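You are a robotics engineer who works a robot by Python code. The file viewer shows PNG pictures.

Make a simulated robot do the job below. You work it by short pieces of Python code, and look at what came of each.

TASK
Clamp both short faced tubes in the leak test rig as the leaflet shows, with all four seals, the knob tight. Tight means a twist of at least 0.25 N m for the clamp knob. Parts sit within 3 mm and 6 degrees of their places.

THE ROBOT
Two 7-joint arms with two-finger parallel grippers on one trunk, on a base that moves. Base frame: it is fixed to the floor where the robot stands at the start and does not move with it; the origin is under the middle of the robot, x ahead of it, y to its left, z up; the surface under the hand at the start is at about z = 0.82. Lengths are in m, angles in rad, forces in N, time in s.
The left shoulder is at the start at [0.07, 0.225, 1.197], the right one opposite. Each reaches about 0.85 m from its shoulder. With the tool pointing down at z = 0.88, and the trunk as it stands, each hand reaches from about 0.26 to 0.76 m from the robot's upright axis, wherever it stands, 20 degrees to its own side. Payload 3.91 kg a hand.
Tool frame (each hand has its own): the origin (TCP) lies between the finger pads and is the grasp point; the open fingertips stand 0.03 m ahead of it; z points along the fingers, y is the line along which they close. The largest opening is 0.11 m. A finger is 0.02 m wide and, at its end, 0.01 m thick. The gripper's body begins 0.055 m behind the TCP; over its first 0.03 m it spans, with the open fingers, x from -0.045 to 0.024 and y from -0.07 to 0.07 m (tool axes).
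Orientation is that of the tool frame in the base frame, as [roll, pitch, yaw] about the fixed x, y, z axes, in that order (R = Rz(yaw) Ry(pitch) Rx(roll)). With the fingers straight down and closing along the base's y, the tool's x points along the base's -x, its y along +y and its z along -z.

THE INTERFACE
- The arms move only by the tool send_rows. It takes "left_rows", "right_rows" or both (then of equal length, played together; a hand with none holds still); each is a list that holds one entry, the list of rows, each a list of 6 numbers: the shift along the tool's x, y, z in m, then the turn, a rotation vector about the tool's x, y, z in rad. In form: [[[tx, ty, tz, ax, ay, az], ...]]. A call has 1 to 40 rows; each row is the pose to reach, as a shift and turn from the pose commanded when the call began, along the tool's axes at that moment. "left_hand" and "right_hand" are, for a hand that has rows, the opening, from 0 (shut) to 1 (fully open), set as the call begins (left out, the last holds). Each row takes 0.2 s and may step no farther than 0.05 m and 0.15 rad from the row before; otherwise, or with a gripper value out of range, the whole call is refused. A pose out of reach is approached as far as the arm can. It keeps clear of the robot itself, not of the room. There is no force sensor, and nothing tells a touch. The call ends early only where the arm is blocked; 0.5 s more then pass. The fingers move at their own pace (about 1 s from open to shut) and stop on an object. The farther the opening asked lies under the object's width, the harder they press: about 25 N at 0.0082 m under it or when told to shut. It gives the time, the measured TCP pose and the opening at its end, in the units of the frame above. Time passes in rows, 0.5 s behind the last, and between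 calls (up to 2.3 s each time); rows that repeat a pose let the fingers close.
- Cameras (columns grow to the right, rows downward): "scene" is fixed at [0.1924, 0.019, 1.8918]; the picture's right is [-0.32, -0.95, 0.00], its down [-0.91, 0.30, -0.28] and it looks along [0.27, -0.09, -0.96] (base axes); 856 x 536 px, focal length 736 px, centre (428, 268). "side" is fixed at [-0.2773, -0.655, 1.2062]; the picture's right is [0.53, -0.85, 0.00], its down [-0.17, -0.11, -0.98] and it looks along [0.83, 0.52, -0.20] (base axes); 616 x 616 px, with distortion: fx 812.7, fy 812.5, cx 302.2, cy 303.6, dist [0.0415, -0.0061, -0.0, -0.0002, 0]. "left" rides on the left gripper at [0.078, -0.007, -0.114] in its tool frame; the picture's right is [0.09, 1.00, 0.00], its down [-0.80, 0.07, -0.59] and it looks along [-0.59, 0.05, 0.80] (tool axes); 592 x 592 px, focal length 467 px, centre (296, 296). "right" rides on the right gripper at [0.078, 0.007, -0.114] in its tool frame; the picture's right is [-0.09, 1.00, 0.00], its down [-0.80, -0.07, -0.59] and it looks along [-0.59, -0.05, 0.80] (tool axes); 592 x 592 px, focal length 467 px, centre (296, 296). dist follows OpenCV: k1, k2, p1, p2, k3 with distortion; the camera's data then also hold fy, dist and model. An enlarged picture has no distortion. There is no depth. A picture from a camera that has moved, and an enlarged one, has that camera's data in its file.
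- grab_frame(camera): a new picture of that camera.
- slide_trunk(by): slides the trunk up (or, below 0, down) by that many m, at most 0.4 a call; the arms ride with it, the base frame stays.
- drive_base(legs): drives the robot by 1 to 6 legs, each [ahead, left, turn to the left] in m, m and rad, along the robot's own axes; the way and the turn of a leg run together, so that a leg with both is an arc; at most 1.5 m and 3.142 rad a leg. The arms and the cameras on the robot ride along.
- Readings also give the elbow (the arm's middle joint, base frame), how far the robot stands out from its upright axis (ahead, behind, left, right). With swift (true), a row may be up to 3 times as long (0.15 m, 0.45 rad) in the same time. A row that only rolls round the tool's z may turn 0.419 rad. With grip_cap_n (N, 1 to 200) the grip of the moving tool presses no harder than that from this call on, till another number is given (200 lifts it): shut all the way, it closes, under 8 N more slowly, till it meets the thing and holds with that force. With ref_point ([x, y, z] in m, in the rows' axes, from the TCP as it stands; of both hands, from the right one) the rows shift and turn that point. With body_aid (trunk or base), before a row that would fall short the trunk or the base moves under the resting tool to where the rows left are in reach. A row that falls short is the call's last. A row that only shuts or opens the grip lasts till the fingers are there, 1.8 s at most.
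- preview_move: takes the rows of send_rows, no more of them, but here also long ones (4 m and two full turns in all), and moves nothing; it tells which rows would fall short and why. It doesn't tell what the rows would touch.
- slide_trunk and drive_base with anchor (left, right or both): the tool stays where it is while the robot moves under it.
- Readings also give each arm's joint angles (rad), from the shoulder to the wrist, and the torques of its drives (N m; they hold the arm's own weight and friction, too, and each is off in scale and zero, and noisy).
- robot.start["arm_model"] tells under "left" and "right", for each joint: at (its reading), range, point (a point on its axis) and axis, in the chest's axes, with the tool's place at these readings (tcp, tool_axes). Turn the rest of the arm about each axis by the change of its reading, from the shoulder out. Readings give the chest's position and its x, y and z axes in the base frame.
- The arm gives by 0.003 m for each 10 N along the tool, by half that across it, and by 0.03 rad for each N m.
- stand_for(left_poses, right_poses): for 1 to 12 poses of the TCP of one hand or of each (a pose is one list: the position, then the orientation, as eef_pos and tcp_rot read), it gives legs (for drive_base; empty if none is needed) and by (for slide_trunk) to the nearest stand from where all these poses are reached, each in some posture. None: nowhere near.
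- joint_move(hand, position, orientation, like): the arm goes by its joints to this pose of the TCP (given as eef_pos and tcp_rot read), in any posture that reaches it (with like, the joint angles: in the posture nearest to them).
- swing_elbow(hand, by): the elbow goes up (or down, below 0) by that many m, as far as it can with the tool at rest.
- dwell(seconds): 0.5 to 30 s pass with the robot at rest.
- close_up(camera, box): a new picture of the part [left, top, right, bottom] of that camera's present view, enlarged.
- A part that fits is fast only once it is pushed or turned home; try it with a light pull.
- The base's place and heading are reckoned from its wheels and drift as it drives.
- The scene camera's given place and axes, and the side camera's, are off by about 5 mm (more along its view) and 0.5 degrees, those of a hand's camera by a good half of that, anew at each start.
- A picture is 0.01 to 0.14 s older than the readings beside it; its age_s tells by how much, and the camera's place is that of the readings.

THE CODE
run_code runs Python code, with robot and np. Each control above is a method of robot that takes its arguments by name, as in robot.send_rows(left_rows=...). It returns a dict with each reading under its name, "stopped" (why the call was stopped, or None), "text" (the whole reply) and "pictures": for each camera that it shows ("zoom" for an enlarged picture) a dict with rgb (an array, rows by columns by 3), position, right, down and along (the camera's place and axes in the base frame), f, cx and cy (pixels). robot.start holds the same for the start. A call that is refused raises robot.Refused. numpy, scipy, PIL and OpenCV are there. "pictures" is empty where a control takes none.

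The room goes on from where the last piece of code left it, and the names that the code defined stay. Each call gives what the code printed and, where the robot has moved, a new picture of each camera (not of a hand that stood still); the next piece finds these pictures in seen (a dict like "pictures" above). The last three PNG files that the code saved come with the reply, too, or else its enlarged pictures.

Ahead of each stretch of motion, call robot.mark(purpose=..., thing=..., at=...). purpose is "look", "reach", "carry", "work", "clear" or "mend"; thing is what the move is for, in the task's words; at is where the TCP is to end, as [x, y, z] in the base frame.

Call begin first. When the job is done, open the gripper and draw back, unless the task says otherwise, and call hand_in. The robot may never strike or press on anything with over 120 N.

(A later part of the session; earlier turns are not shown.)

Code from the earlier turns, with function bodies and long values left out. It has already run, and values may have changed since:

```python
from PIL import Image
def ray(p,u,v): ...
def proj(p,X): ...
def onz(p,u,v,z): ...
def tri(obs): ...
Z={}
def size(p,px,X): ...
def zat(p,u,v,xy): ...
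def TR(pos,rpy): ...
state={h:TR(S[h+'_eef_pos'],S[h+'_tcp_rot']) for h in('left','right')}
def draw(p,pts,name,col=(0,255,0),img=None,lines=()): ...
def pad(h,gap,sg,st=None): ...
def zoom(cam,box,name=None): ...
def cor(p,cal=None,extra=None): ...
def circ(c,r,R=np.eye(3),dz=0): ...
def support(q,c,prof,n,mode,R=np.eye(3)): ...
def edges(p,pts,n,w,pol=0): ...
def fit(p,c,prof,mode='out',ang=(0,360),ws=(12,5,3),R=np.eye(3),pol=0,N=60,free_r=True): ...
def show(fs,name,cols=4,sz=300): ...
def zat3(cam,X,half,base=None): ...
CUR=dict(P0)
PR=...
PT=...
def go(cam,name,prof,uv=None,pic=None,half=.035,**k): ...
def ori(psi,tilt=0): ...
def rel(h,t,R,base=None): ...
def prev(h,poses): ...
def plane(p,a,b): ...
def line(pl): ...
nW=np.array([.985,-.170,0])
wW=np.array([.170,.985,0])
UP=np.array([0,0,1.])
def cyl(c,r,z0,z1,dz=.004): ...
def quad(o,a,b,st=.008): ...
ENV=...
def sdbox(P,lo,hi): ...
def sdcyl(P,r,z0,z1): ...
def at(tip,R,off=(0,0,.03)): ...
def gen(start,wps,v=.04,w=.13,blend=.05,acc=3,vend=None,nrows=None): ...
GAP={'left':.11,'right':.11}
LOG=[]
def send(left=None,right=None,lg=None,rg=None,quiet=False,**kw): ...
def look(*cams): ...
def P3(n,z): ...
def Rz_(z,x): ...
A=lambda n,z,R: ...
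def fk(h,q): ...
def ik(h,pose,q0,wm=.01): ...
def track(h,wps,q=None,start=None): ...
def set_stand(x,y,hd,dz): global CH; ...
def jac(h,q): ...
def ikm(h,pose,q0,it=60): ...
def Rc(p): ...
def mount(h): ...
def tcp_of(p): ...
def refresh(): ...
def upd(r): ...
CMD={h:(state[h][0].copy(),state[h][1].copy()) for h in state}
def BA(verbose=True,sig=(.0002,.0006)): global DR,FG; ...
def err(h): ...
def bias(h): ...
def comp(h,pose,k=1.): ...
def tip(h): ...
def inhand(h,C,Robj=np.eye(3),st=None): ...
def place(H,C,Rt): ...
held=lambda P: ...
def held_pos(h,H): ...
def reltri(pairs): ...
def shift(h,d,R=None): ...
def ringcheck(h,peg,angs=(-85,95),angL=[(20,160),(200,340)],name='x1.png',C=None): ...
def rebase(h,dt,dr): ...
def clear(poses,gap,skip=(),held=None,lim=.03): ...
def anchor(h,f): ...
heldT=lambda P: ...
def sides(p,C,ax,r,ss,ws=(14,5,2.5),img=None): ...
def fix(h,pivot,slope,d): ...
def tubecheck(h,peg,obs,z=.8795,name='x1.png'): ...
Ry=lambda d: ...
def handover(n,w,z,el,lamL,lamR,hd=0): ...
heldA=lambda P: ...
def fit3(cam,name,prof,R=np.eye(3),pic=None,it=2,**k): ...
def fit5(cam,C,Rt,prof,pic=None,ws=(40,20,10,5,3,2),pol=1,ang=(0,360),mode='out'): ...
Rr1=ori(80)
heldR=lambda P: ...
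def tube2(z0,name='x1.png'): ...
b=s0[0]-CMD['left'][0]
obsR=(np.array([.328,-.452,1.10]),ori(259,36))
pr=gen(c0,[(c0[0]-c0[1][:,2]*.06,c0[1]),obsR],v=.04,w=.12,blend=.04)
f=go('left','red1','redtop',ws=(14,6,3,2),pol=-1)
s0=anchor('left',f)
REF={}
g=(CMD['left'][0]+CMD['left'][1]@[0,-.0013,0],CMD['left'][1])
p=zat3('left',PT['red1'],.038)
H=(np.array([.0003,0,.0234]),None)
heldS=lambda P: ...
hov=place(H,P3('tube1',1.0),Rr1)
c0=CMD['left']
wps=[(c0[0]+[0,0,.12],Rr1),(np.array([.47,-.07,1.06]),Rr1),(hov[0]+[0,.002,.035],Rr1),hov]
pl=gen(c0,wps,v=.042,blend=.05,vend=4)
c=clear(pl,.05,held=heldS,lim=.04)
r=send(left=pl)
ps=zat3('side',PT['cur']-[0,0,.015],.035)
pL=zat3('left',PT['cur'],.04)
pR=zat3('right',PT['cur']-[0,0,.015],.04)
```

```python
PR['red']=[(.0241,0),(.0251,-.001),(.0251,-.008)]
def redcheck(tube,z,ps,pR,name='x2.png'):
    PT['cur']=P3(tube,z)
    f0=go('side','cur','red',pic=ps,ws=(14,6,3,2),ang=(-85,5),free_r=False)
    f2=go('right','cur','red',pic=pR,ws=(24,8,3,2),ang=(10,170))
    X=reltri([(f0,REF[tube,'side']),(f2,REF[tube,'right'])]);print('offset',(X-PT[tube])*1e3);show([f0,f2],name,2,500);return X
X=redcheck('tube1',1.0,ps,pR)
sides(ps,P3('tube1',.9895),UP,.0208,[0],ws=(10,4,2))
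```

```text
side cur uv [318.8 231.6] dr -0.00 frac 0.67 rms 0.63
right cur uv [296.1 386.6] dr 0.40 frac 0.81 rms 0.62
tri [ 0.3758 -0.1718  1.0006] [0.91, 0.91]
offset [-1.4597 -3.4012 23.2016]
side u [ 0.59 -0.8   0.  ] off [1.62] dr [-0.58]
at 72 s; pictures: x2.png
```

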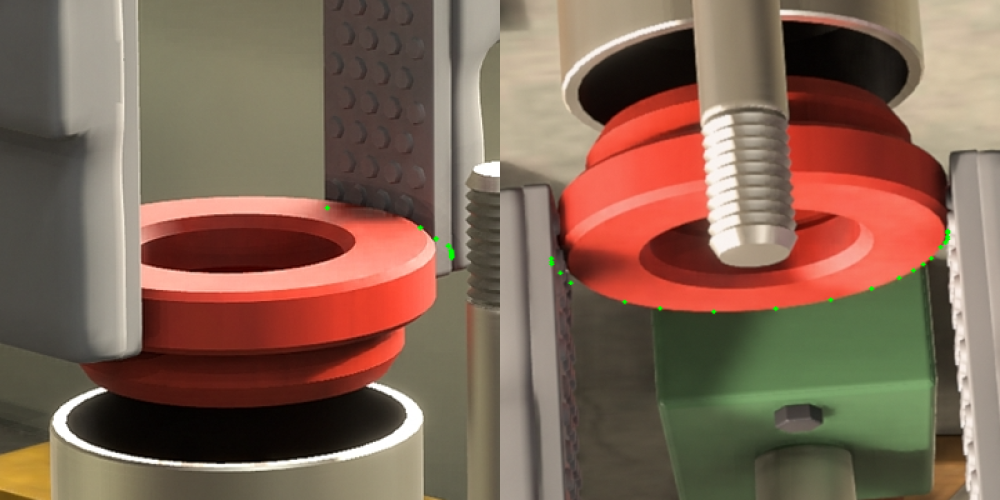

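```python
def redpic(p):
    q=dict(p);im=p['rgb'].astype(float);m=np.clip(((im[...,0]-np.maximum(im[...,1],im[...,2]))/(im[...,0]+20)-.2)/.2,0,1)*255
    q['rgb']=np.repeat(m[...,None],3,2).astype(np.uint8);return q
def redcheck(tube,z,ps,pR,name='x2.png',angs=(-88,5)):
    PT['cur']=P3(tube,z)
    f0=go('side','cur','red',pic=redpic(ps),ws=(20,6,3,2),ang=angs,free_r=False,pol=-1)
    f2=go('right','cur','red',pic=redpic(pR),ws=(24,8,3,2),ang=(0,180),pol=-1)
    X=reltri([(f0,REF[tube,'side']),(f2,REF[tube,'right'])]);print('offset',(X-PT[tube])*1e3);show([f0,f2],name,2,500);return X
X=redcheck('tube1',1.0,ps,pR)
sides(redpic(ps),P3('tube1',.9885),UP,.0205,[0,-.001],ws=(10,4,2))
```

```text
side cur uv [308.1 224. ] dr -0.00 frac 0.67 rms 0.36
right cur uv [300.7 390.8] dr -0.78 frac 0.83 rms 0.39
tri [ 0.3755 -0.1699  1.0013] [0.41, 0.41]
offset [-1.7868 -1.5243 23.8646]
side u [ 0.59 -0.8   0.  ] off [0.34 0.34] dr [0.34 0.34] [0. 0.]
at 72 s; pictures: x2.png
```

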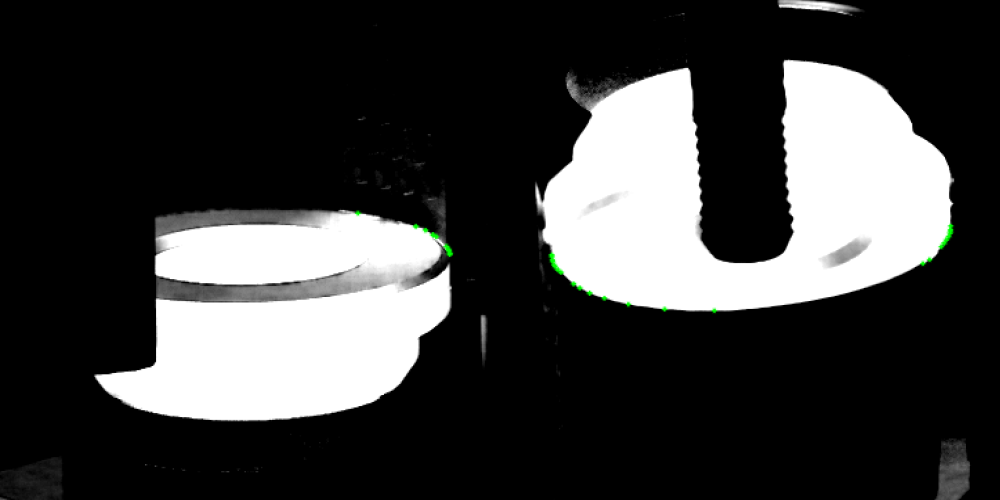

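```python
PR['red']=[(.024,0),(.025,-.001),(.025,-.008)]
gR=go('right','tube1','tBi',pic=pR,ws=(14,6,3,2),pol=1,ang=[(160,255),(285,380)],free_r=False)
PT['cur']=P3('tube1',1.0005)
f0=go('side','cur','red',pic=ps,uv=(308,224),ws=(4,3,2),ang=(-95,5),free_r=False)
f2=go('right','cur','red',pic=redpic(pR),uv=(298,380),ws=(8,4,2),ang=(0,180),pol=-1)
X=reltri([(f0,REF['tube1','side']),(f2,gR)]);print('offset',(X-PT['tube1'])*1e3)
f1=go('left','cur','red',pic=redpic(pL),ws=(20,8,3,2),pol=-1);gL=go('left','tube1',[(.0234,0)],pic=pL,uv=(298,208),ws=(8,4,2),ang=(215,330),free_r=False)
X2=reltri([(f0,REF['tube1','side']),(f1,gL)]);print('offset',(X2-PT['tube1'])*1e3)
show([f0,f2,gR,f1,gL],'x2.png',3,400)
```

```text
right tube1 uv [290.5 255. ] dr -0.00 frac 1.00 rms 0.20
side cur uv [307.  225.1] dr -0.00 frac 1.00 rms 0.27
right cur uv [300.7 390.8] dr -0.85 frac 0.83 rms 0.38
tri [ 0.3771 -0.1685  1.0004] [0.29, 0.29]
offset [-0.1146 -0.0927 23.0101]
left cur uv [298.8 307.1] dr -0.18 frac 0.85 rms 0.50
left tube1 uv [296.3 201.3] dr -0.00 frac 0.47 rms 0.82
tri [ 0.3762 -0.1713  1.0014] [1.74, 1.74]
offset [-1.0862 -2.8889 23.9998]
at 72 s; pictures: x2.png
```

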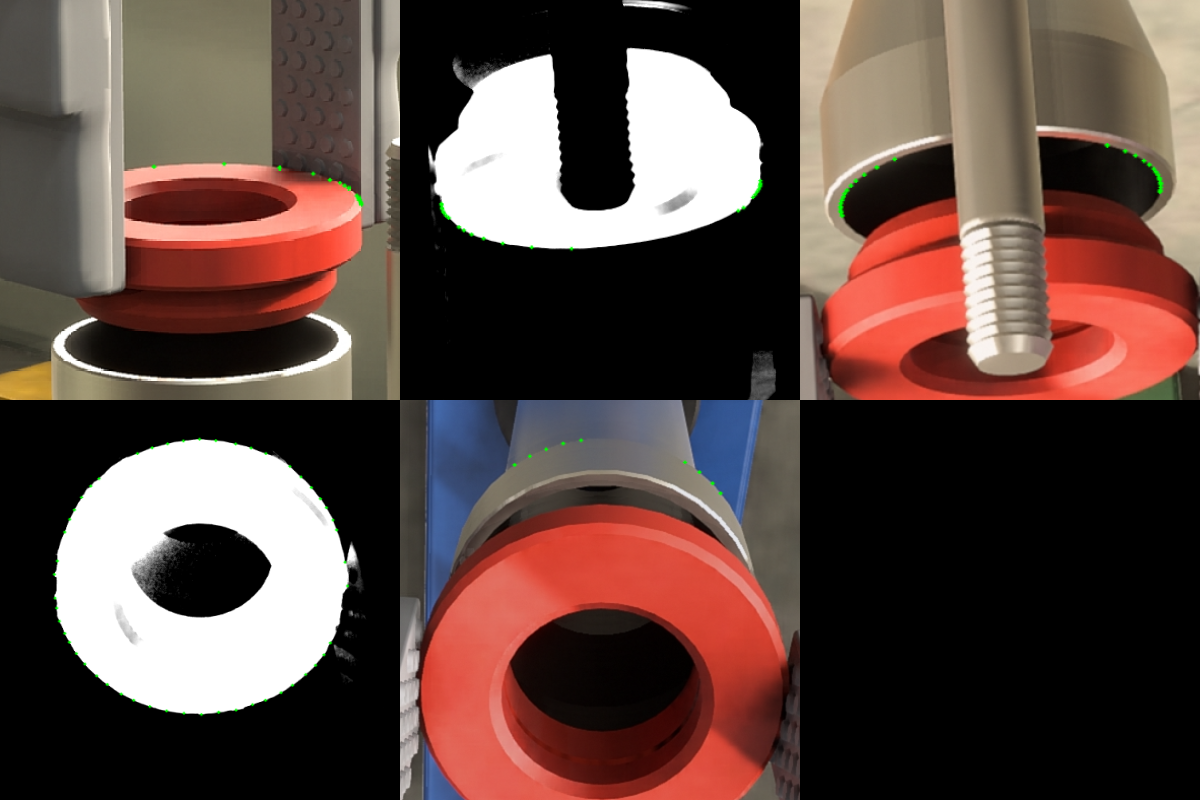

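```python
pl=[shift('left',[.0002,.0001,-z]) for z in(.003,.007,.0105,.0135,.0155,.017)]
r=send(left=pl)
look('side');ps=zat3('side',P3('tube1',.982),.035);pR=zat3('right',P3('tube1',.982),.04)
PT['cur']=P3('tube1',.9855);f0=go('side','cur','red',pic=ps,ws=(8,4,2),ang=(-95,5),free_r=False);print('seal top above rim',(zat(cor(ps),*f0['uv'],PT['tube1'][:2])[2]-PT['tube1'][2])*1e3)
Image.fromarray(np.hstack([ps['rgb'][12:604],pR['rgb']])).save('x1.png')
```

```text
left rows 6 pos [ 0.3774 -0.1694  1.0071] err mm [ 0.  -0.9  0.7] rot mrad [ 4.9  3.7 -4.1] gap 0.0488 
  q [2.149, 0.206, -1.915, 1.895, -1.183, 0.468, 1.682] tau [11.9, 1.52, 5.01, -2.8, 0.03, 0.04, -0.04] elbow [0.3551, 0.1159, 1.3525]
stopped None clock 73.1 chest [-0.0095, -0.0943, 1.1968]
side cur uv [307.6 289.7] dr -0.00 frac 1.00 rms 0.19
seal top above rim 7.910293644528221
at 73 s; pictures: scene, left, side, x1.png
```

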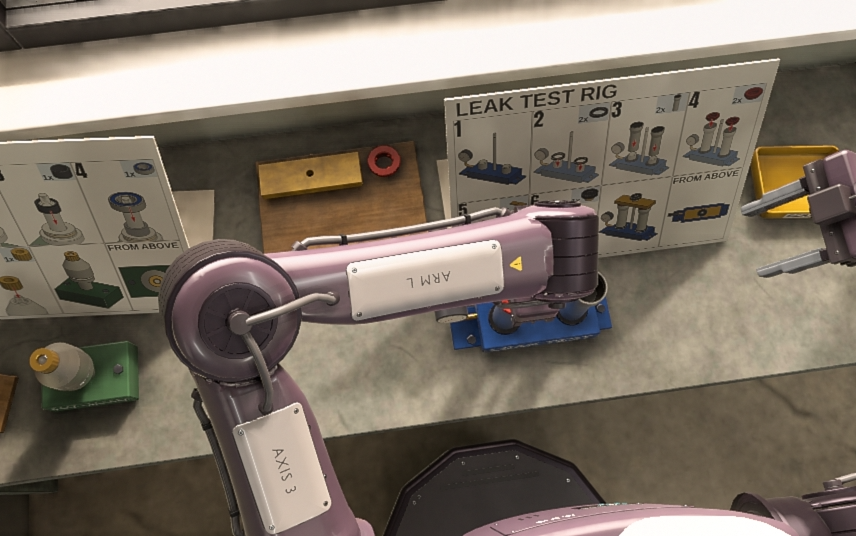

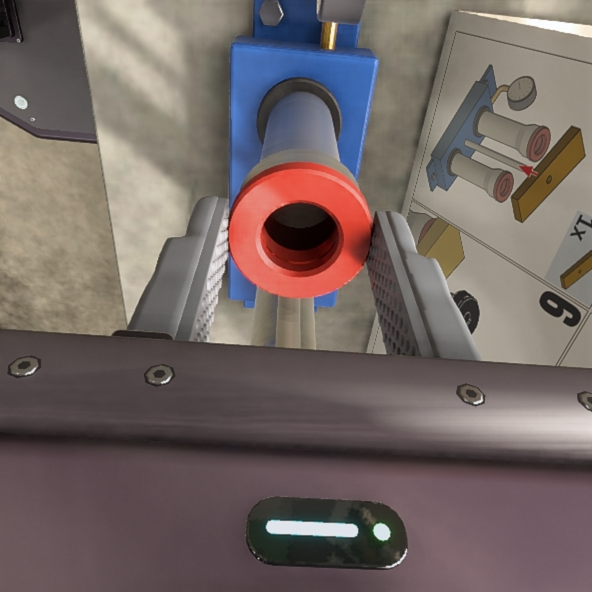

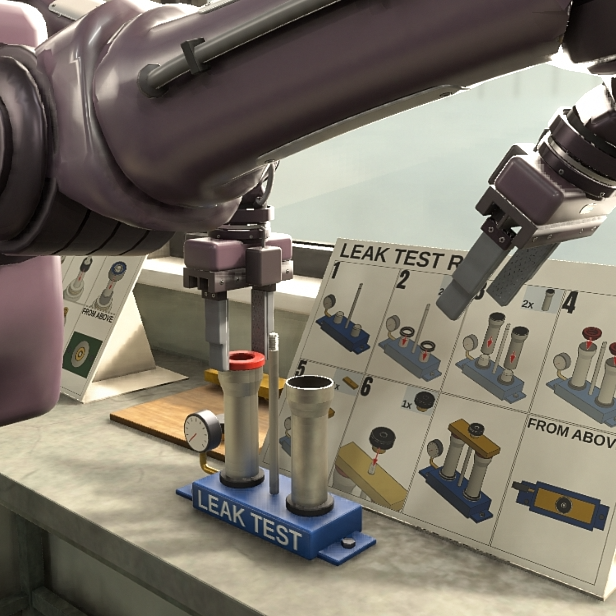

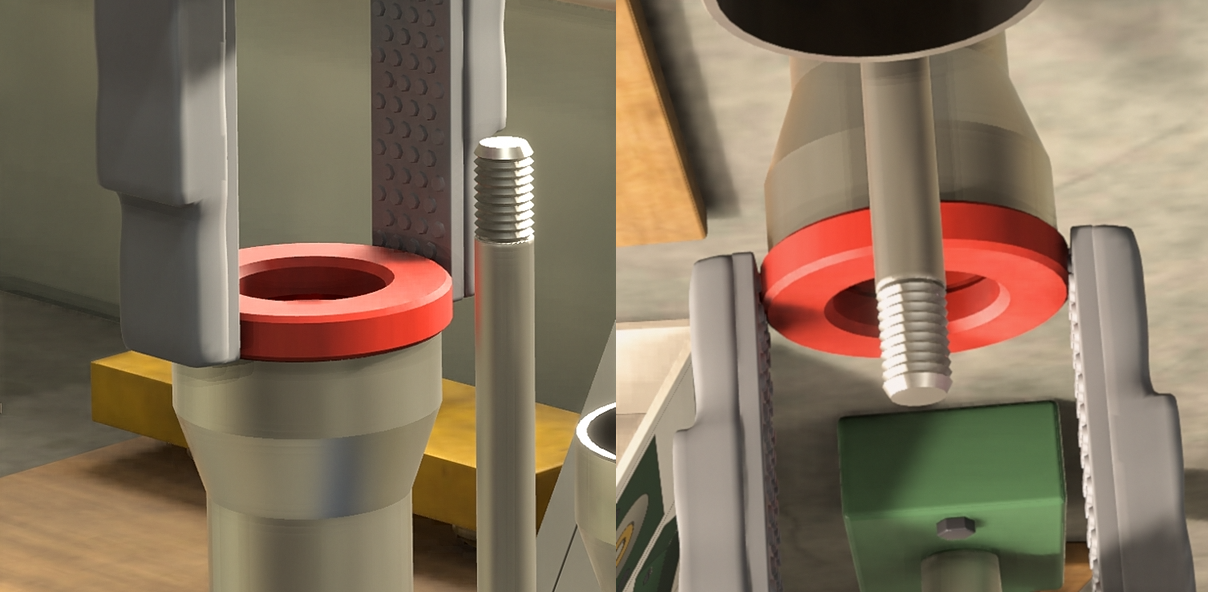

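```python
ENV['tube1']=np.r_[ENV['tube1'],cyl(PT['peg1'],.025,.978,.9855)]
def armclear(h,poses,q=None):
    q=np.array(q if q is not None else LOG[-1][h+'_joint angles']);out={}
    for p in poses:
        q,e=ik(h,p,q);_,_,P,Ax=fk(h,q)
        for nm,a_,b_,rad in(('fore',P[3],P[4],.058),('wrist',P[4],P[5],.06),('w2',P[5],P[6],.052)):
            for n,E in ENV.items():
                d=b_-a_;s=np.clip((E-a_)@d/(d@d),0,1);m=np.linalg.norm(E-a_-s[:,None]*d,axis=1).min()-rad
                if m<out.get(n,(.06,))[0]: out[n]=(round(float(m),3),nm)
    return out,q.round(2)
for psi,ln in((160,12),(150,14),(150,17),(165,15)):
    R=ori(psi,ln);ps_=[at(P3('red2',.84)+UP*d+nW*(-.15*d),R) for d in(.16,.12,.08,.04,.02,0)];print(psi,ln,clear(ps_,.064,lim=.05),armclear('left',ps_))
```

```text
160 12 {'leafR': (0.0251, 'body'), 'sill': (0.0202, 'box')} ({'leafR': (0.025, 'wrist'), 'sill': (0.032, 'w2')}, array([ 1.68,  0.23, -2.13,  0.97, -0.99,  0.26,  2.25]))
150 14 {'leafR': (0.026, 'body'), 'sill': (0.0211, 'box')} ({'leafR': (0.037, 'wrist'), 'sill': (0.035, 'w2')}, array([ 1.69,  0.29, -2.13,  1.04, -0.93,  0.25,  2.09]))
150 17 {'leafR': (0.0279, 'body'), 'sill': (0.0256, 'box')} ({'leafR': (0.042, 'wrist'), 'sill': (0.042, 'w2')}, array([ 1.69,  0.34, -2.12,  1.12, -0.89,  0.17,  2.11]))
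165 15 {'leafR': (0.0244, 'body'), 'sill': (0.0269, 'box')} ({'leafR': (0.025, 'wrist'), 'sill': (0.04, 'w2')}, array([ 1.69,  0.27, -2.11,  1.06, -0.97,  0.16,  2.36]))
at 73 s; pictures: none, as the robot has not moved
```

```python
Rr2=ori(150,14);c0=shift('left',[0,0,.0012])
wps=[(c0[0]+[0,0,.05],c0[1]),(np.array([.50,-.07,1.05]),ori(115,8)),at(P3('red2',.96)-.025*nW+.01*wW,Rr2),A('red2',.872,Rr2)]
pl=gen(c0,wps,v=.045,w=.14,blend=.05,vend=4);c=clear(pl,.064,lim=.04);ac=armclear('left',pl);print(len(pl),c,ac)
r=robot.preview_move(left_rows=[[rel('left',*p) for p in pl+[A('red2',.839,Rr2)]]]);print(r['text'])
assert 'every row' in r['text'] and min(v[0] for k,v in c.items() if k!='tube1')>.015 and min([v[0] for v in ac[0].values()]+[1])>.02
robot.mark(purpose='clear',thing='first red seal',at=wps[0][0].round(3).tolist())
r=send(left=[c0]*4,lg=.064,quiet=True);print(GAP);assert GAP['left']>.058
robot.mark(purpose='reach',thing='second red seal',at=A('red2',.839,Rr2)[0].round(3).tolist())
r=send(left=pl)
p=zat3('left',PT['red2'],.038);f=go('left','red2','red',pic=redpic(p),ws=(20,8,3,2),pol=-1);s0=anchor('left',f);b=s0[0]-CMD['left'][0];print('bias',b*1e3);f['p']=p;show([f],'x1.png',1,500)
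```

```text
15 {'leafR': (0.0281, 'body'), 'sill': (0.0181, 'box'), 'tube1': (0.0091, 'tip')} ({'leafR': (0.039, 'wrist'), 'sill': (0.048, 'w2')}, array([ 1.75,  0.3 , -2.12,  1.08, -0.98,  0.27,  2.1 ]))
every row is in reach
{'left': 0.0636, 'right': 0.064}
left rows 15 pos [ 0.6645 -0.075   0.8996] err mm [ 2.  -0.9 -1.5] rot mrad [ 3.9  1.9 -2.5] gap 0.0636 
  q [1.759, 0.307, -2.114, 1.091, -0.986, 0.262, 2.096] tau [20.57, -0.29, 5.75, -3.86, 0.52, -0.16, -0.05] elbow [0.3944, 0.1391, 1.2383]
stopped None clock 77.3 chest [-0.0059, -0.0948, 1.1961]
left red2 uv [306.4 300.4] dr -0.26 frac 0.98 rms 0.60
bias [ 1.169  -2.0887 -1.7695]
at 77 s; pictures: scene, left, side, x1.png
```

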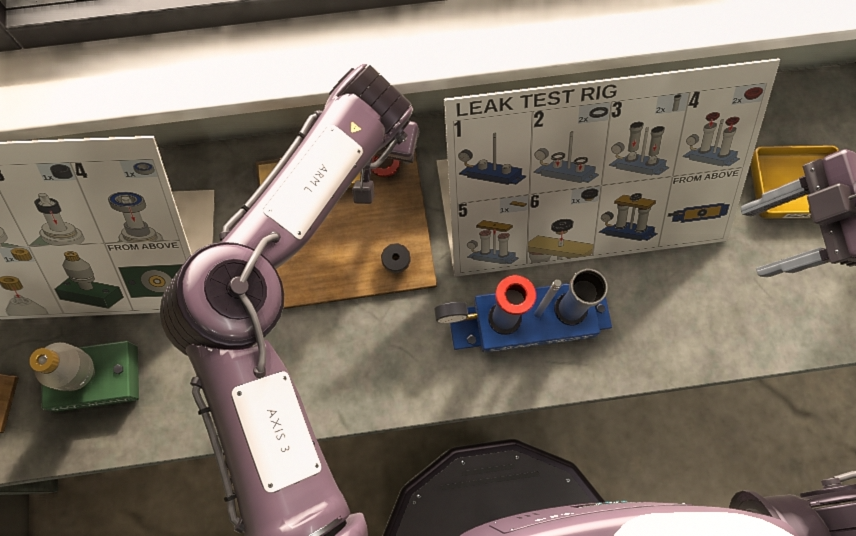

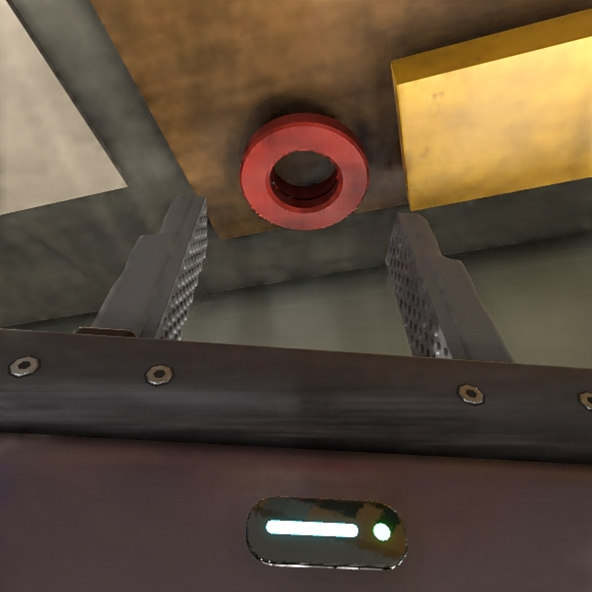

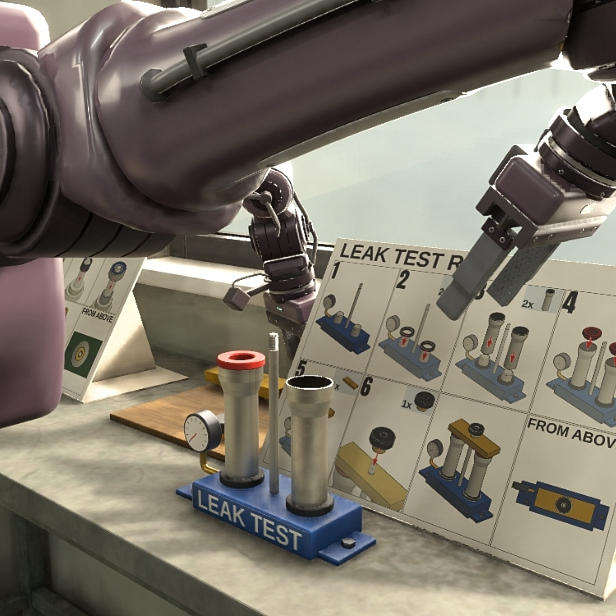

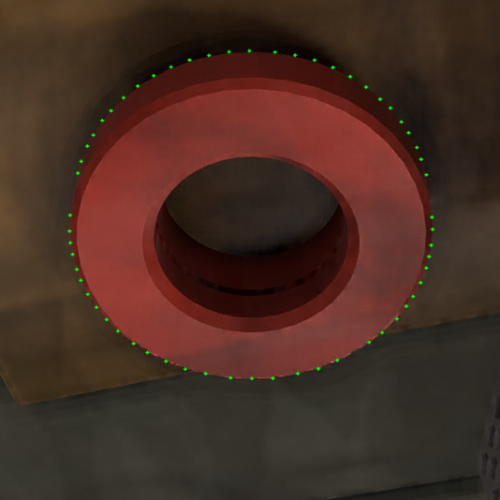

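```python
q=cor(Z['sc_t3']);zb=PT['bridge'][2]
BC=np.array([onz(q,*uv,zb) for uv in((51,164),(644,85),(669,263),(67,345))]);print(BC,BC.mean(0),np.linalg.norm(BC-np.roll(BC,1,0),axis=1))
e1=(BC[0]-BC[1]+BC[3]-BC[2]);e1/=np.linalg.norm(e1);print('bridge heading',np.degrees(np.arctan2(e1[1],e1[0])),'rig',np.degrees(np.arctan2(*(PT['peg1']-PT['peg2'])[1::-1])))
ql=cor(CUR['left']);print('corners by hand cam',onz(ql,397,84,zb)-(f['C']-PT['red2']),onz(ql,411,211,zb)-(f['C']-PT['red2']))
ENV['bridge']=np.concatenate([quad(BC[i],BC[(i+1)%4]-BC[i],[0,0,-.016],.002) for i in range(4)])
for psi in(110,115,120,125,130,135,140):
    for ln in(14,20,25):
        R=ori(psi,ln);ps_=[at(P3('red2',.8392)+UP*d,R) for d in(.03,.015,.007,0)];print(psi,ln,clear(ps_,.058,lim=.03))
```

```text
[[ 0.7144  0.1056  0.8574]
 [ 0.6889 -0.0429  0.8574]
 [ 0.6401 -0.0349  0.8574]
 [ 0.6655  0.1141  0.8574]] [0.6772 0.0355 0.8574] [0.0496 0.1507 0.0495 0.1511]
bridge heading 80.28827561254604 rig 79.71736246819954
corners by hand cam [ 0.6399 -0.0346  0.8571] [ 0.6885 -0.043   0.8571]
110 14 {'sill': (-0.0005, 'body'), 'bridge': (0.0092, 'fing')}
110 20 {'sill': (0.0014, 'body'), 'bridge': (0.0061, 'fing')}
110 25 {'sill': (0.0047, 'body'), 'bridge': (0.0037, 'fing')}
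115 14 {'sill': (0.0003, 'body'), 'bridge': (0.007, 'fing')}
115 20 {'sill': (0.0049, 'body'), 'bridge': (0.004, 'fing')}
115 25 {'sill': (0.0089, 'body'), 'bridge': (0.0014, 'fing')}
120 14 {'sill': (0.0021, 'body'), 'bridge': (0.0051, 'tip')}
120 20 {'sill': (0.0073, 'body'), 'bridge': (0.0027, 'tip')}
120 25 {'sill': (0.0124, 'body'), 'bridge': (0.0005, 'tip')}
125 14 {'sill': (0.0053, 'body'), 'bridge': (0.0021, 'tip')}
125 20 {'sill': (0.0118, 'body'), 'bridge': (-0.0003, 'tip')}
125 25 {'sill': (0.0166, 'body'), 'bridge': (-0.0023, 'tip')}
130 14 {'sill': (0.0081, 'body'), 'bridge': (-0.0011, 'tip')}
130 20 {'sill': (0.0152, 'body'), 'bridge': (-0.0027, 'tip')}
130 25 {'sill': (0.0213, 'body'), 'bridge': (-0.0039, 'tip')}
135 14 {'sill': (0.0125, 'body'), 'bridge': (-0.0028, 'tip')}
135 20 {'sill': (0.0195, 'body'), 'bridge': (-0.0034, 'tip')}
135 25 {'sill': (0.0258, 'body'), 'bridge': (-0.0039, 'tip')}
140 14 {'sill': (0.0159, 'body'), 'bridge': (-0.0029, 'tip')}
140 20 {'sill': (0.0242, 'body'), 'bridge': (-0.0039, 'tip')}
140 25 {'bridge': (-0.0046, 'tip')}
at 77 s; pictures: none, as the robot has not moved
```

```python
ENV['sill']=np.r_[quad(np.array([.7165,-.077,.951])-.12*wW,.32*wW,.027*UP,.003),quad(np.array([.7165,-.077,.978])-.2*wW,.6*wW,.1*nW)]
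res=[]
sk=[k for k in ENV if k not in('sill','bridge')]
for psi in(114,117,120,123,126):
  for ln in(14,18,22,26):
    R=ori(psi,ln)
    for dx in(-.003,0,.003):
        xh=ori(psi)[:,0];T=P3('red2',.8392)+dx*xh-.0015*R[:,1]
        c=clear([at(T+UP*d,R) for d in(.018,.009,0)],.057,skip=sk,lim=1);res.append((min(c['sill'][0]-.003,c['bridge'][0]),psi,ln,dx,c))
res.sort(key=lambda x:-x[0])
for x in res[:8]: print(x)
```

```text
(0.0043, 117, 22, -0.003, {'sill': (0.0078, 'body'), 'bridge': (0.0043, 'fing')})
(0.004, 114, 26, -0.003, {'sill': (0.0095, 'body'), 'bridge': (0.004, 'fing')})
(0.004, 123, 18, -0.003, {'sill': (0.0076, 'body'), 'bridge': (0.004, 'fing')})
(0.0035, 120, 18, 0, {'sill': (0.0075, 'body'), 'bridge': (0.0035, 'tip')})
(0.0033, 114, 22, 0, {'sill': (0.0074, 'body'), 'bridge': (0.0033, 'fing')})
(0.003, 120, 22, -0.003, {'sill': (0.0097, 'body'), 'bridge': (0.003, 'fing')})
(0.0028, 126, 18, -0.003, {'sill': (0.0096, 'body'), 'bridge': (0.0028, 'tip')})
(0.0027999999999999995, 120, 18, -0.003, {'sill': (0.0058, 'body'), 'bridge': (0.005, 'fing')})
at 77 s; pictures: none, as the robot has not moved
```

```python
Rr2=ori(120,19);T=P3('red2',.8392)-.002*ori(120)[:,0]-.0015*Rr2[:,1]
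bb=np.array([b[0],b[1],-.001])
h1=at(T+UP*.026-.003*nW,Rr2)
pl=gen((CMD['left'][0]+bb,CMD['left'][1]),[h1],v=.03,w=.13,acc=2);print(len(pl),clear(pl,.058,lim=.03),armclear('left',pl))
assert min(v[0] for v in clear(pl,.058).values())>.003
r=send(left=[(t-bb,R) for t,R in pl],lg=.057)
def redbias():
    p=zat3('left',PT['red2'],.038);f=go('left','red2','red',pic=redpic(p),ws=(20,8,3,2),pol=-1);s0=anchor('left',f);print('bias',(s0[0]-CMD['left'][0])*1e3);f['p']=p;return f,s0
f,s0=redbias();print('actual - wanted',(s0[0]-h1[0])*1e3,clear([s0],GAP['left']))
look('scene','side');Image.fromarray(zat3('scene',[.69,-.06,.95],.07)['rgb']).save('x1.png')
```

```text
6 {'leafR': (0.0272, 'body'), 'sill': (0.0092, 'body'), 'bridge': (0.0078, 'tip')} ({'leafR': (0.04, 'wrist'), 'sill': (0.043, 'w2')}, array([ 1.77,  0.39, -2.2 ,  1.14, -0.77,  0.4 ,  1.63]))
left rows 6 pos [ 0.6587 -0.0695  0.8925] err mm [-0.7 -0.3 -2.1] rot mrad [ 2.7  4.  -4.4] gap 0.0569 
  q [1.787, 0.403, -2.204, 1.173, -0.771, 0.394, 1.63] tau [20.69, -0.69, 6.01, -4.02, 0.51, -0.04, -0.06] elbow [0.39, 0.1673, 1.245]
stopped None clock 78.9 chest [-0.0062, -0.0938, 1.1961]
left red2 uv [299.1 289.2] dr -0.20 frac 0.85 rms 0.69
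bias [-0.7616 -0.9261 -1.4563]
actual - wanted [-1.9306  1.1627 -0.4563] {'sill': (0.0109, 'body'), 'bridge': (0.0097, 'tip')}
at 79 s; pictures: scene, left, side, x1.png
```

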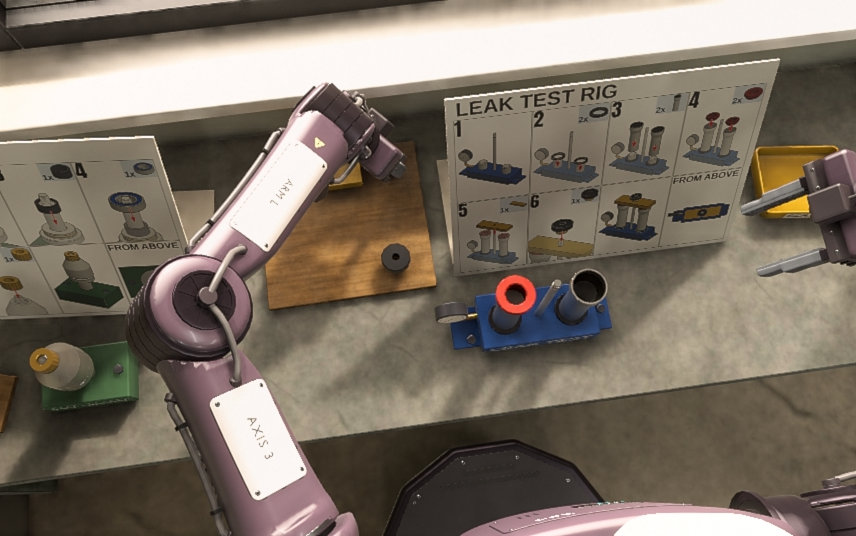

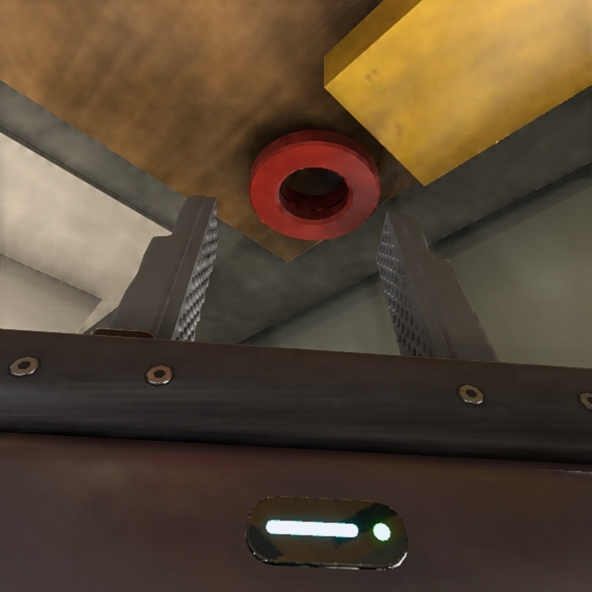

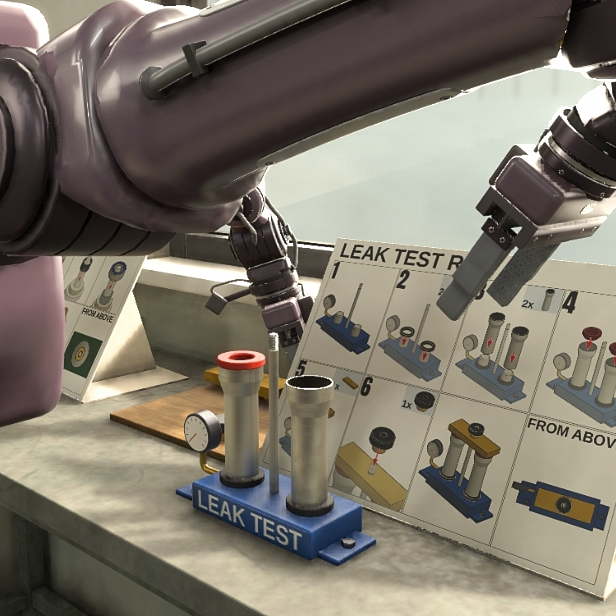

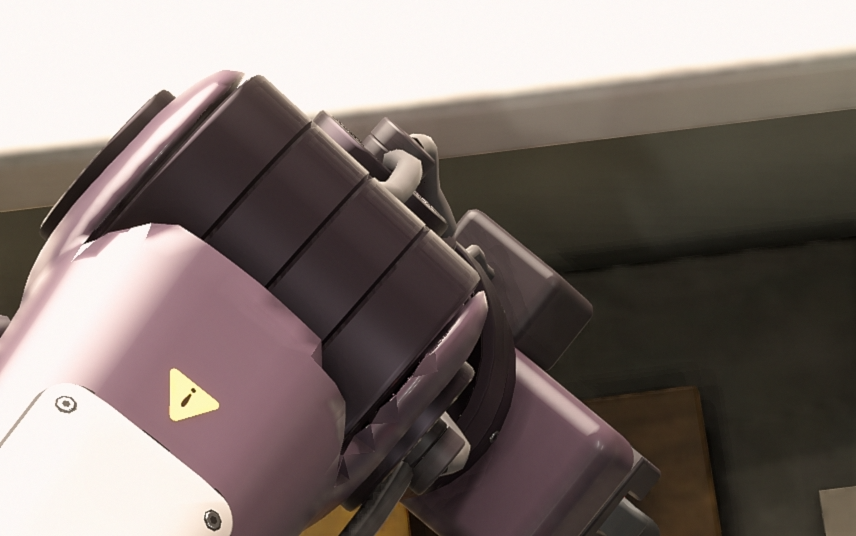

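```python
bb=s0[0]-CMD['left'][0];bb[2]=-.001
pl=[at(T+UP*z-nW*k,Rr2) for z,k in((.022,.002),(.015,.0003),(.008,0),(.003,0),(0,0))]
print(clear(pl,.057))
r=send(left=[(t-bb,R) for t,R in pl])
f,s0=redbias();H=inhand('left',PT['red2'],st=s0);print(H[0],clear([s0],GAP['left']));show([f],'x1.png',1,500)
```

```text
{'sill': (0.0083, 'body'), 'bridge': (0.0039, 'fing')}
left rows 5 pos [ 0.6652 -0.0711  0.8663] err mm [ 0.9 -0.2 -2.2] rot mrad [ 3.   5.2 -2.3] gap 0.0569 
  q [1.723, 0.374, -2.206, 1.107, -0.744, 0.387, 1.613] tau [20.53, -0.76, 6.35, -4.06, 0.68, 0.04, -0.12] elbow [0.3938, 0.1592, 1.2277]
stopped None clock 80.1 chest [-0.0063, -0.0939, 1.1961]
left red2 uv [310.7 292.5] dr -0.34 frac 0.80 rms 0.63
bias [-0.5649 -1.5686 -1.7516]
[-0.      0.0017  0.0221] {'sill': (0.0106, 'body'), 'bridge': (0.0037, 'fing')}
at 80 s; pictures: scene, left, side, x1.png
```

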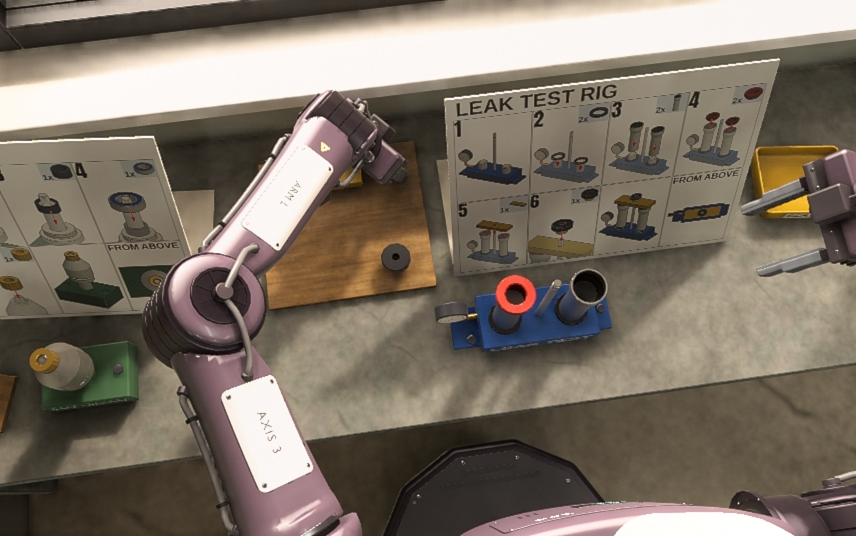

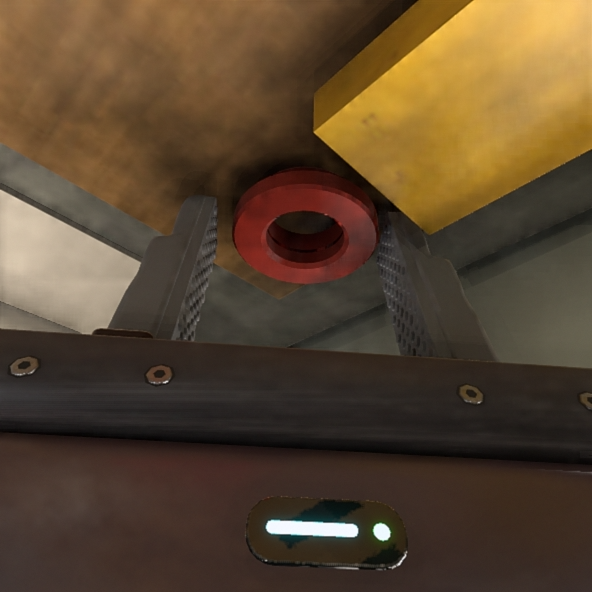

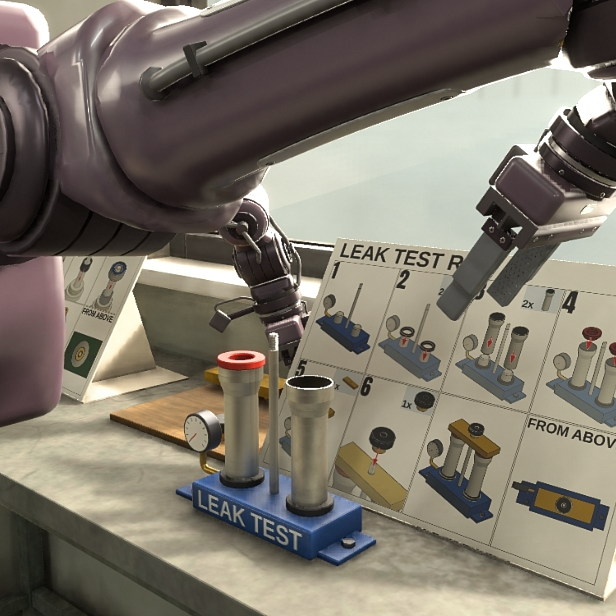

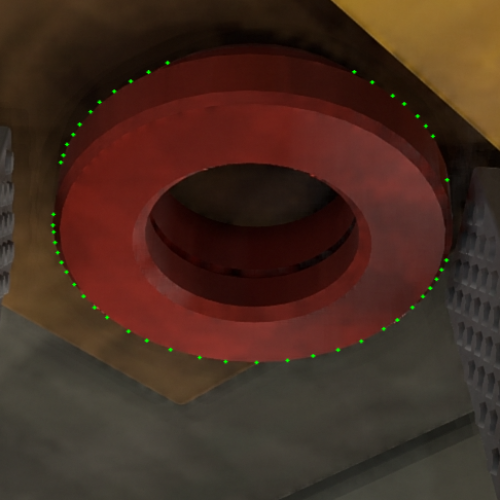

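```python
r=send(left=[CMD['left']],lg=0);assert .046<GAP['left']<.051
tr,Rr=state['left'];p=zat3('left',PT['red2'],.038);f=go('left','red2','red',pic=redpic(p),ws=(20,8,3,2),pol=-1)
H=(np.array([-.0002,0,.0228]),None)
heldS2=lambda P:sdcyl((P-H[0])@Ry(-19),.0253,0,.016)
Rp=ori(85,19);hov=place(H,P3('tube2',1.0),Rp);c0=CMD['left']
wps=[(c0[0]+[0,0,.036]-.004*nW-.002*wW,c0[1]),(c0[0]+[0,0,.11]-.075*nW+.01*wW,ori(112,19)),(np.array([.45,-.17,1.07]),Rp),(hov[0]+[.004,-.002,.045],Rp),hov]
pl=gen(c0,wps,v=.04,blend=.035,acc=4,vend=4)
c=clear([(t+bb,R) for t,R in gen(c0,wps,v=.01,w=.04,blend=.035)],.049,held=heldS2,lim=.04);print(len(pl),c,armclear('left',pl))
r=robot.preview_move(left_rows=[[rel('left',*p) for p in pl]]);print(r['text'])
```

```text
left rows 1 pos [ 0.6646 -0.0715  0.8662] err mm [ 0.3 -0.6 -2.4] rot mrad [ 2.3 -2.7 -1.2] gap 0.0483 
  q [1.723, 0.377, -2.204, 1.114, -0.74, 0.375, 1.613] tau [19.16, -0.03, 5.32, -3.37, 0.29, 0.24, -0.1] elbow [0.3934, 0.162, 1.2274]
stopped None clock 81.2 chest [-0.0065, -0.0939, 1.1961]
left red2 uv [293.4 286.9] dr -0.38 frac 0.72 rms 0.65
16 {'rod': (0.0111, 'held'), 'leafR': (0.0116, 'held'), 'sill': (0.0095, 'body'), 'tube2': (0.005, 'held'), 'bridge': (0.006, 'tip')} ({'sill': (0.034, 'w2')}, array([ 2.09,  0.22, -1.86,  1.88, -0.9 ,  0.35,  1.89]))
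every row is in reach
at 81 s; pictures: scene, left, side, 359_zoom.png
```

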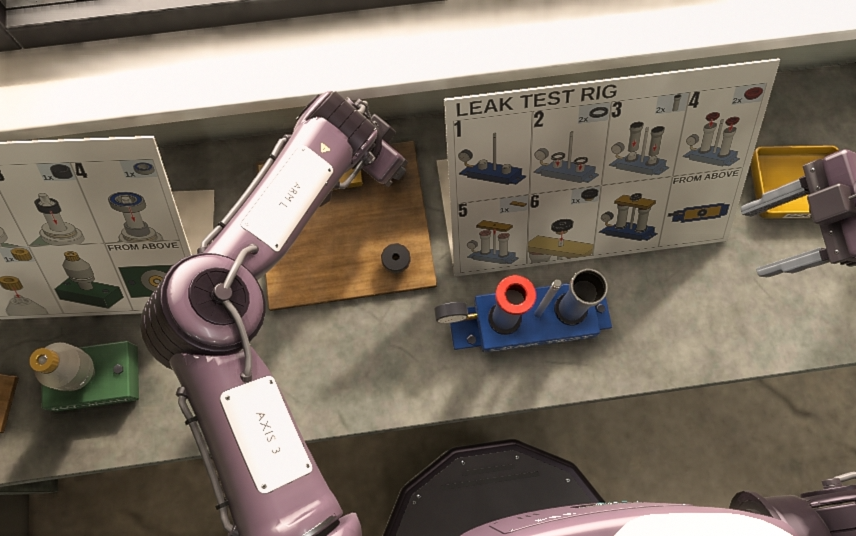

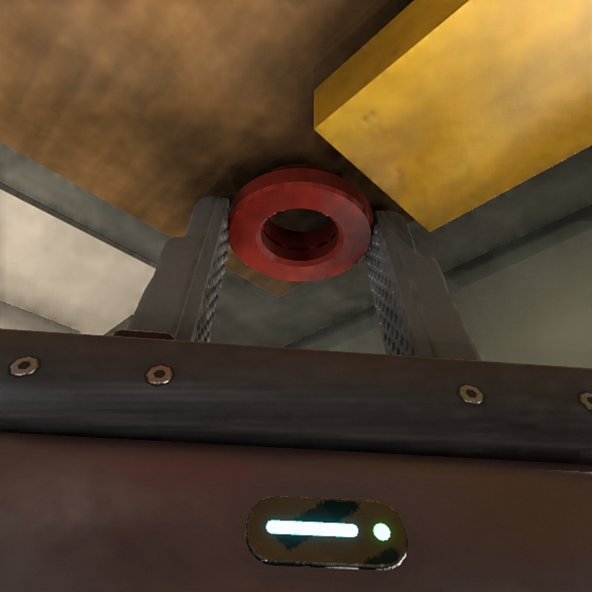

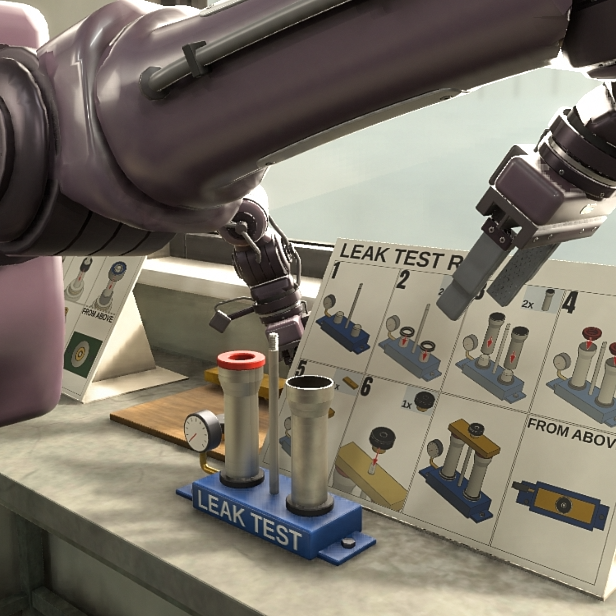

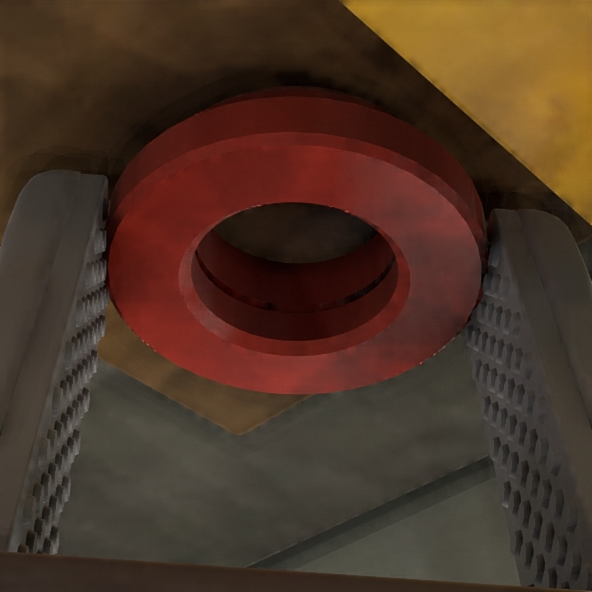

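```python
wps=[(c0[0]+[0,0,.036]-.004*nW-.002*wW,c0[1]),(c0[0]+[0,0,.11]-.09*nW+.015*wW,ori(112,19)),(np.array([.46,-.115,1.075]),Rp),(hov[0]+[.002,-.003,.06],Rp),hov]
pl=gen(c0,wps,v=.04,blend=.035,acc=4,vend=4)
c=clear([(t+bb,R) for t,R in gen(c0,wps,v=.01,w=.04,blend=.035)],.049,held=heldS2,lim=.04);print(len(pl),c)
assert c['rod'][0]>.013 and c['leafR'][0]>.018
robot.mark(purpose='carry',thing='second red seal',at=(hov[0]-[0,0,.015]).round(3).tolist())
r=send(left=pl)
look('side');PT['cur']=P3('tube2',1.0)
ps=zat3('side',PT['cur']-[0,0,.015],.035);pR=zat3('right',PT['cur']-[0,0,.015],.04)
Image.fromarray(np.hstack([ps['rgb'][12:604],pR['rgb']])).save('x1.png')
```

```text
17 {'rod': (0.0185, 'held'), 'leafR': (0.0378, 'held'), 'sill': (0.0096, 'body'), 'tube2': (0.005, 'held'), 'bridge': (0.006, 'tip')}
left rows 17 pos [ 0.36   -0.2561  1.0203] err mm [-0.4 -0.8 -1.2] rot mrad [2.9 1.1 1.5] gap 0.0483 
  q [2.091, 0.216, -1.855, 1.888, -0.906, 0.344, 1.892] tau [14.63, 2.71, 7.28, -4.03, 0.56, 0.09, -0.15] elbow [0.3631, 0.1136, 1.3397]
stopped None clock 85.1 chest [-0.007, -0.0958, 1.1959]
at 85 s; pictures: scene, left, side, x1.png
```

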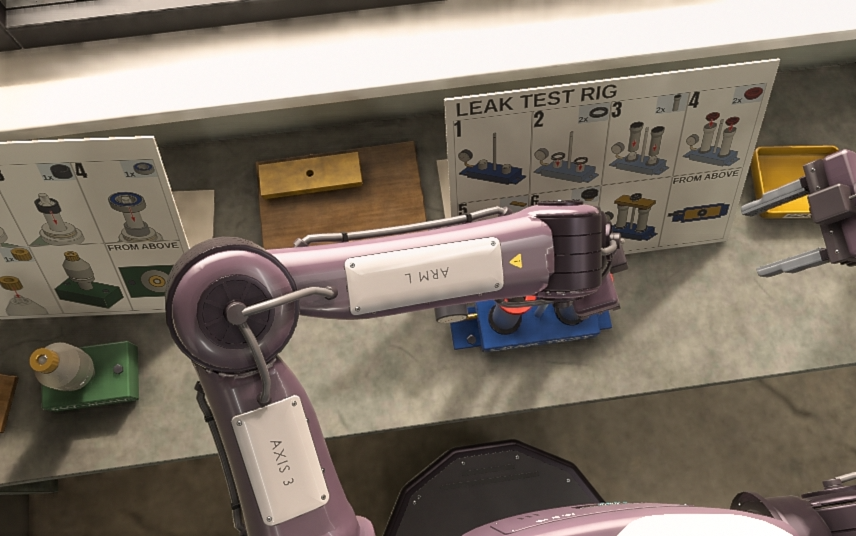

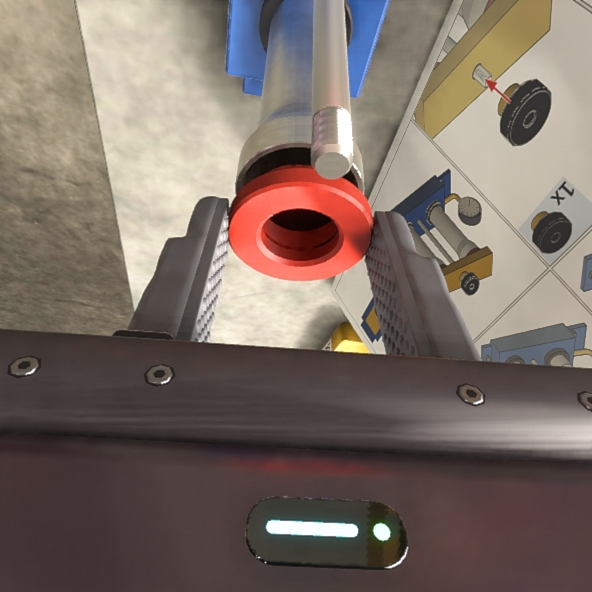

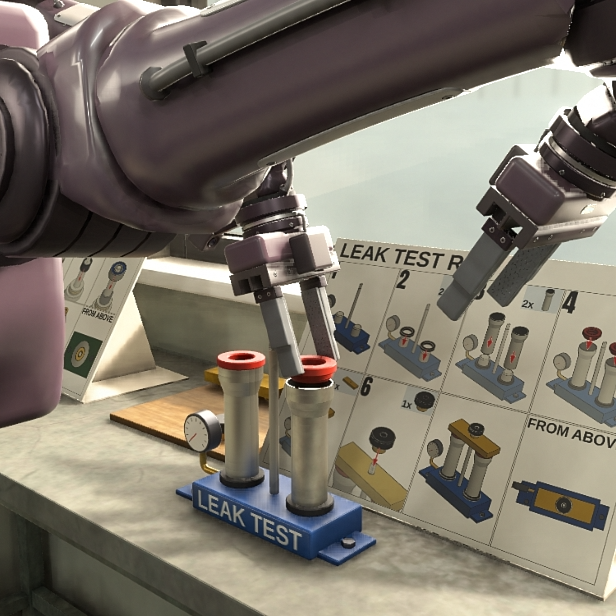

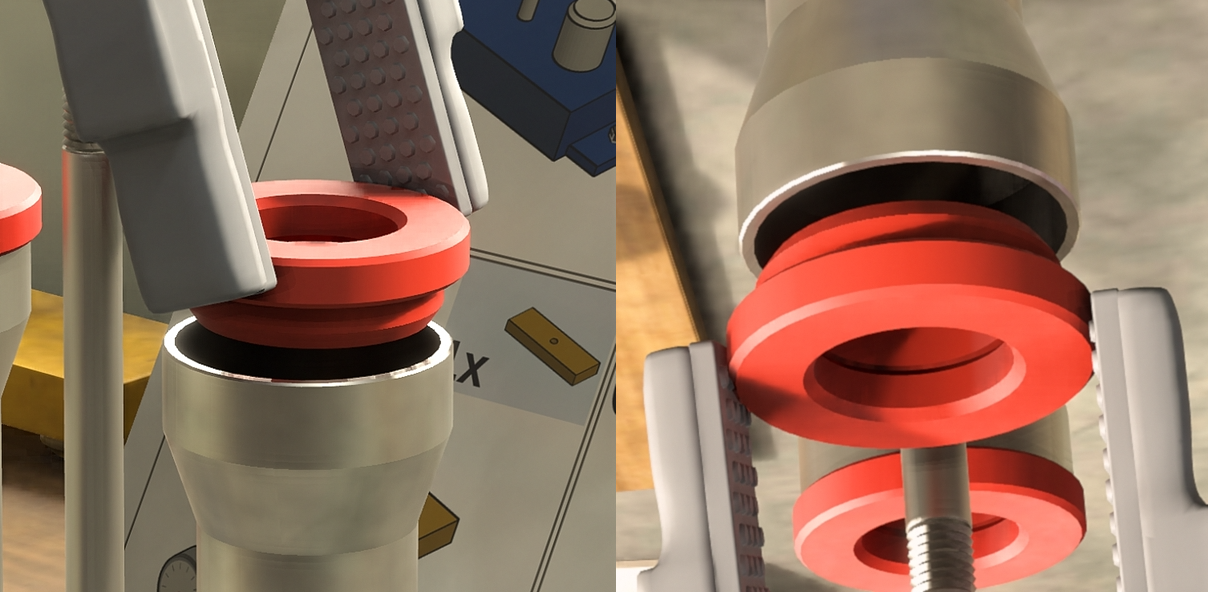

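```python
gR=go('right','tube2','tBi',pic=pR,uv=(293,238),ws=(10,6,3,2),pol=1,ang=(175,365),free_r=False)
f0=go('side','cur','red',pic=ps,uv=(318,228),ws=(6,3,2),ang=(-95,5),free_r=False)
f2=go('right','cur',[(.0146,0)],pic=pR,uv=(299,372),ws=(5,3,2),ang=(-20,200))
X=reltri([(f0,REF['tube2','side']),(f2,gR)]);print('offset',(X-PT['tube2'])*1e3)
f3=go('right','cur','red',pic=redpic(pR),uv=(298,365),ws=(8,4,2),ang=[(0,50),(105,180)],pol=-1)
X=reltri([(f0,REF['tube2','side']),(f3,gR)]);print('offset',(X-PT['tube2'])*1e3)
f3['p']=pR;show([f0,f2,gR,f3],'x2.png',4,400)
```

```text
right tube2 uv [294.5 240.8] dr -0.00 frac 1.00 rms 0.30
side cur uv [311.8 231. ] dr 0.00 frac 1.00 rms 0.11
right cur uv [298.8 377. ] dr 0.08 frac 0.94 rms 0.31
tri [ 0.3605 -0.263   0.9977] [0.16, 0.16]
offset [ 0.6988 -0.215  20.2169]
right cur uv [296.4 379.5] dr -1.42 frac 0.70 rms 0.73
tri [ 0.3609 -0.2627  0.9977] [0.31, 0.31]
offset [ 1.1144  0.0966 20.2215]
at 85 s; pictures: x2.png
```

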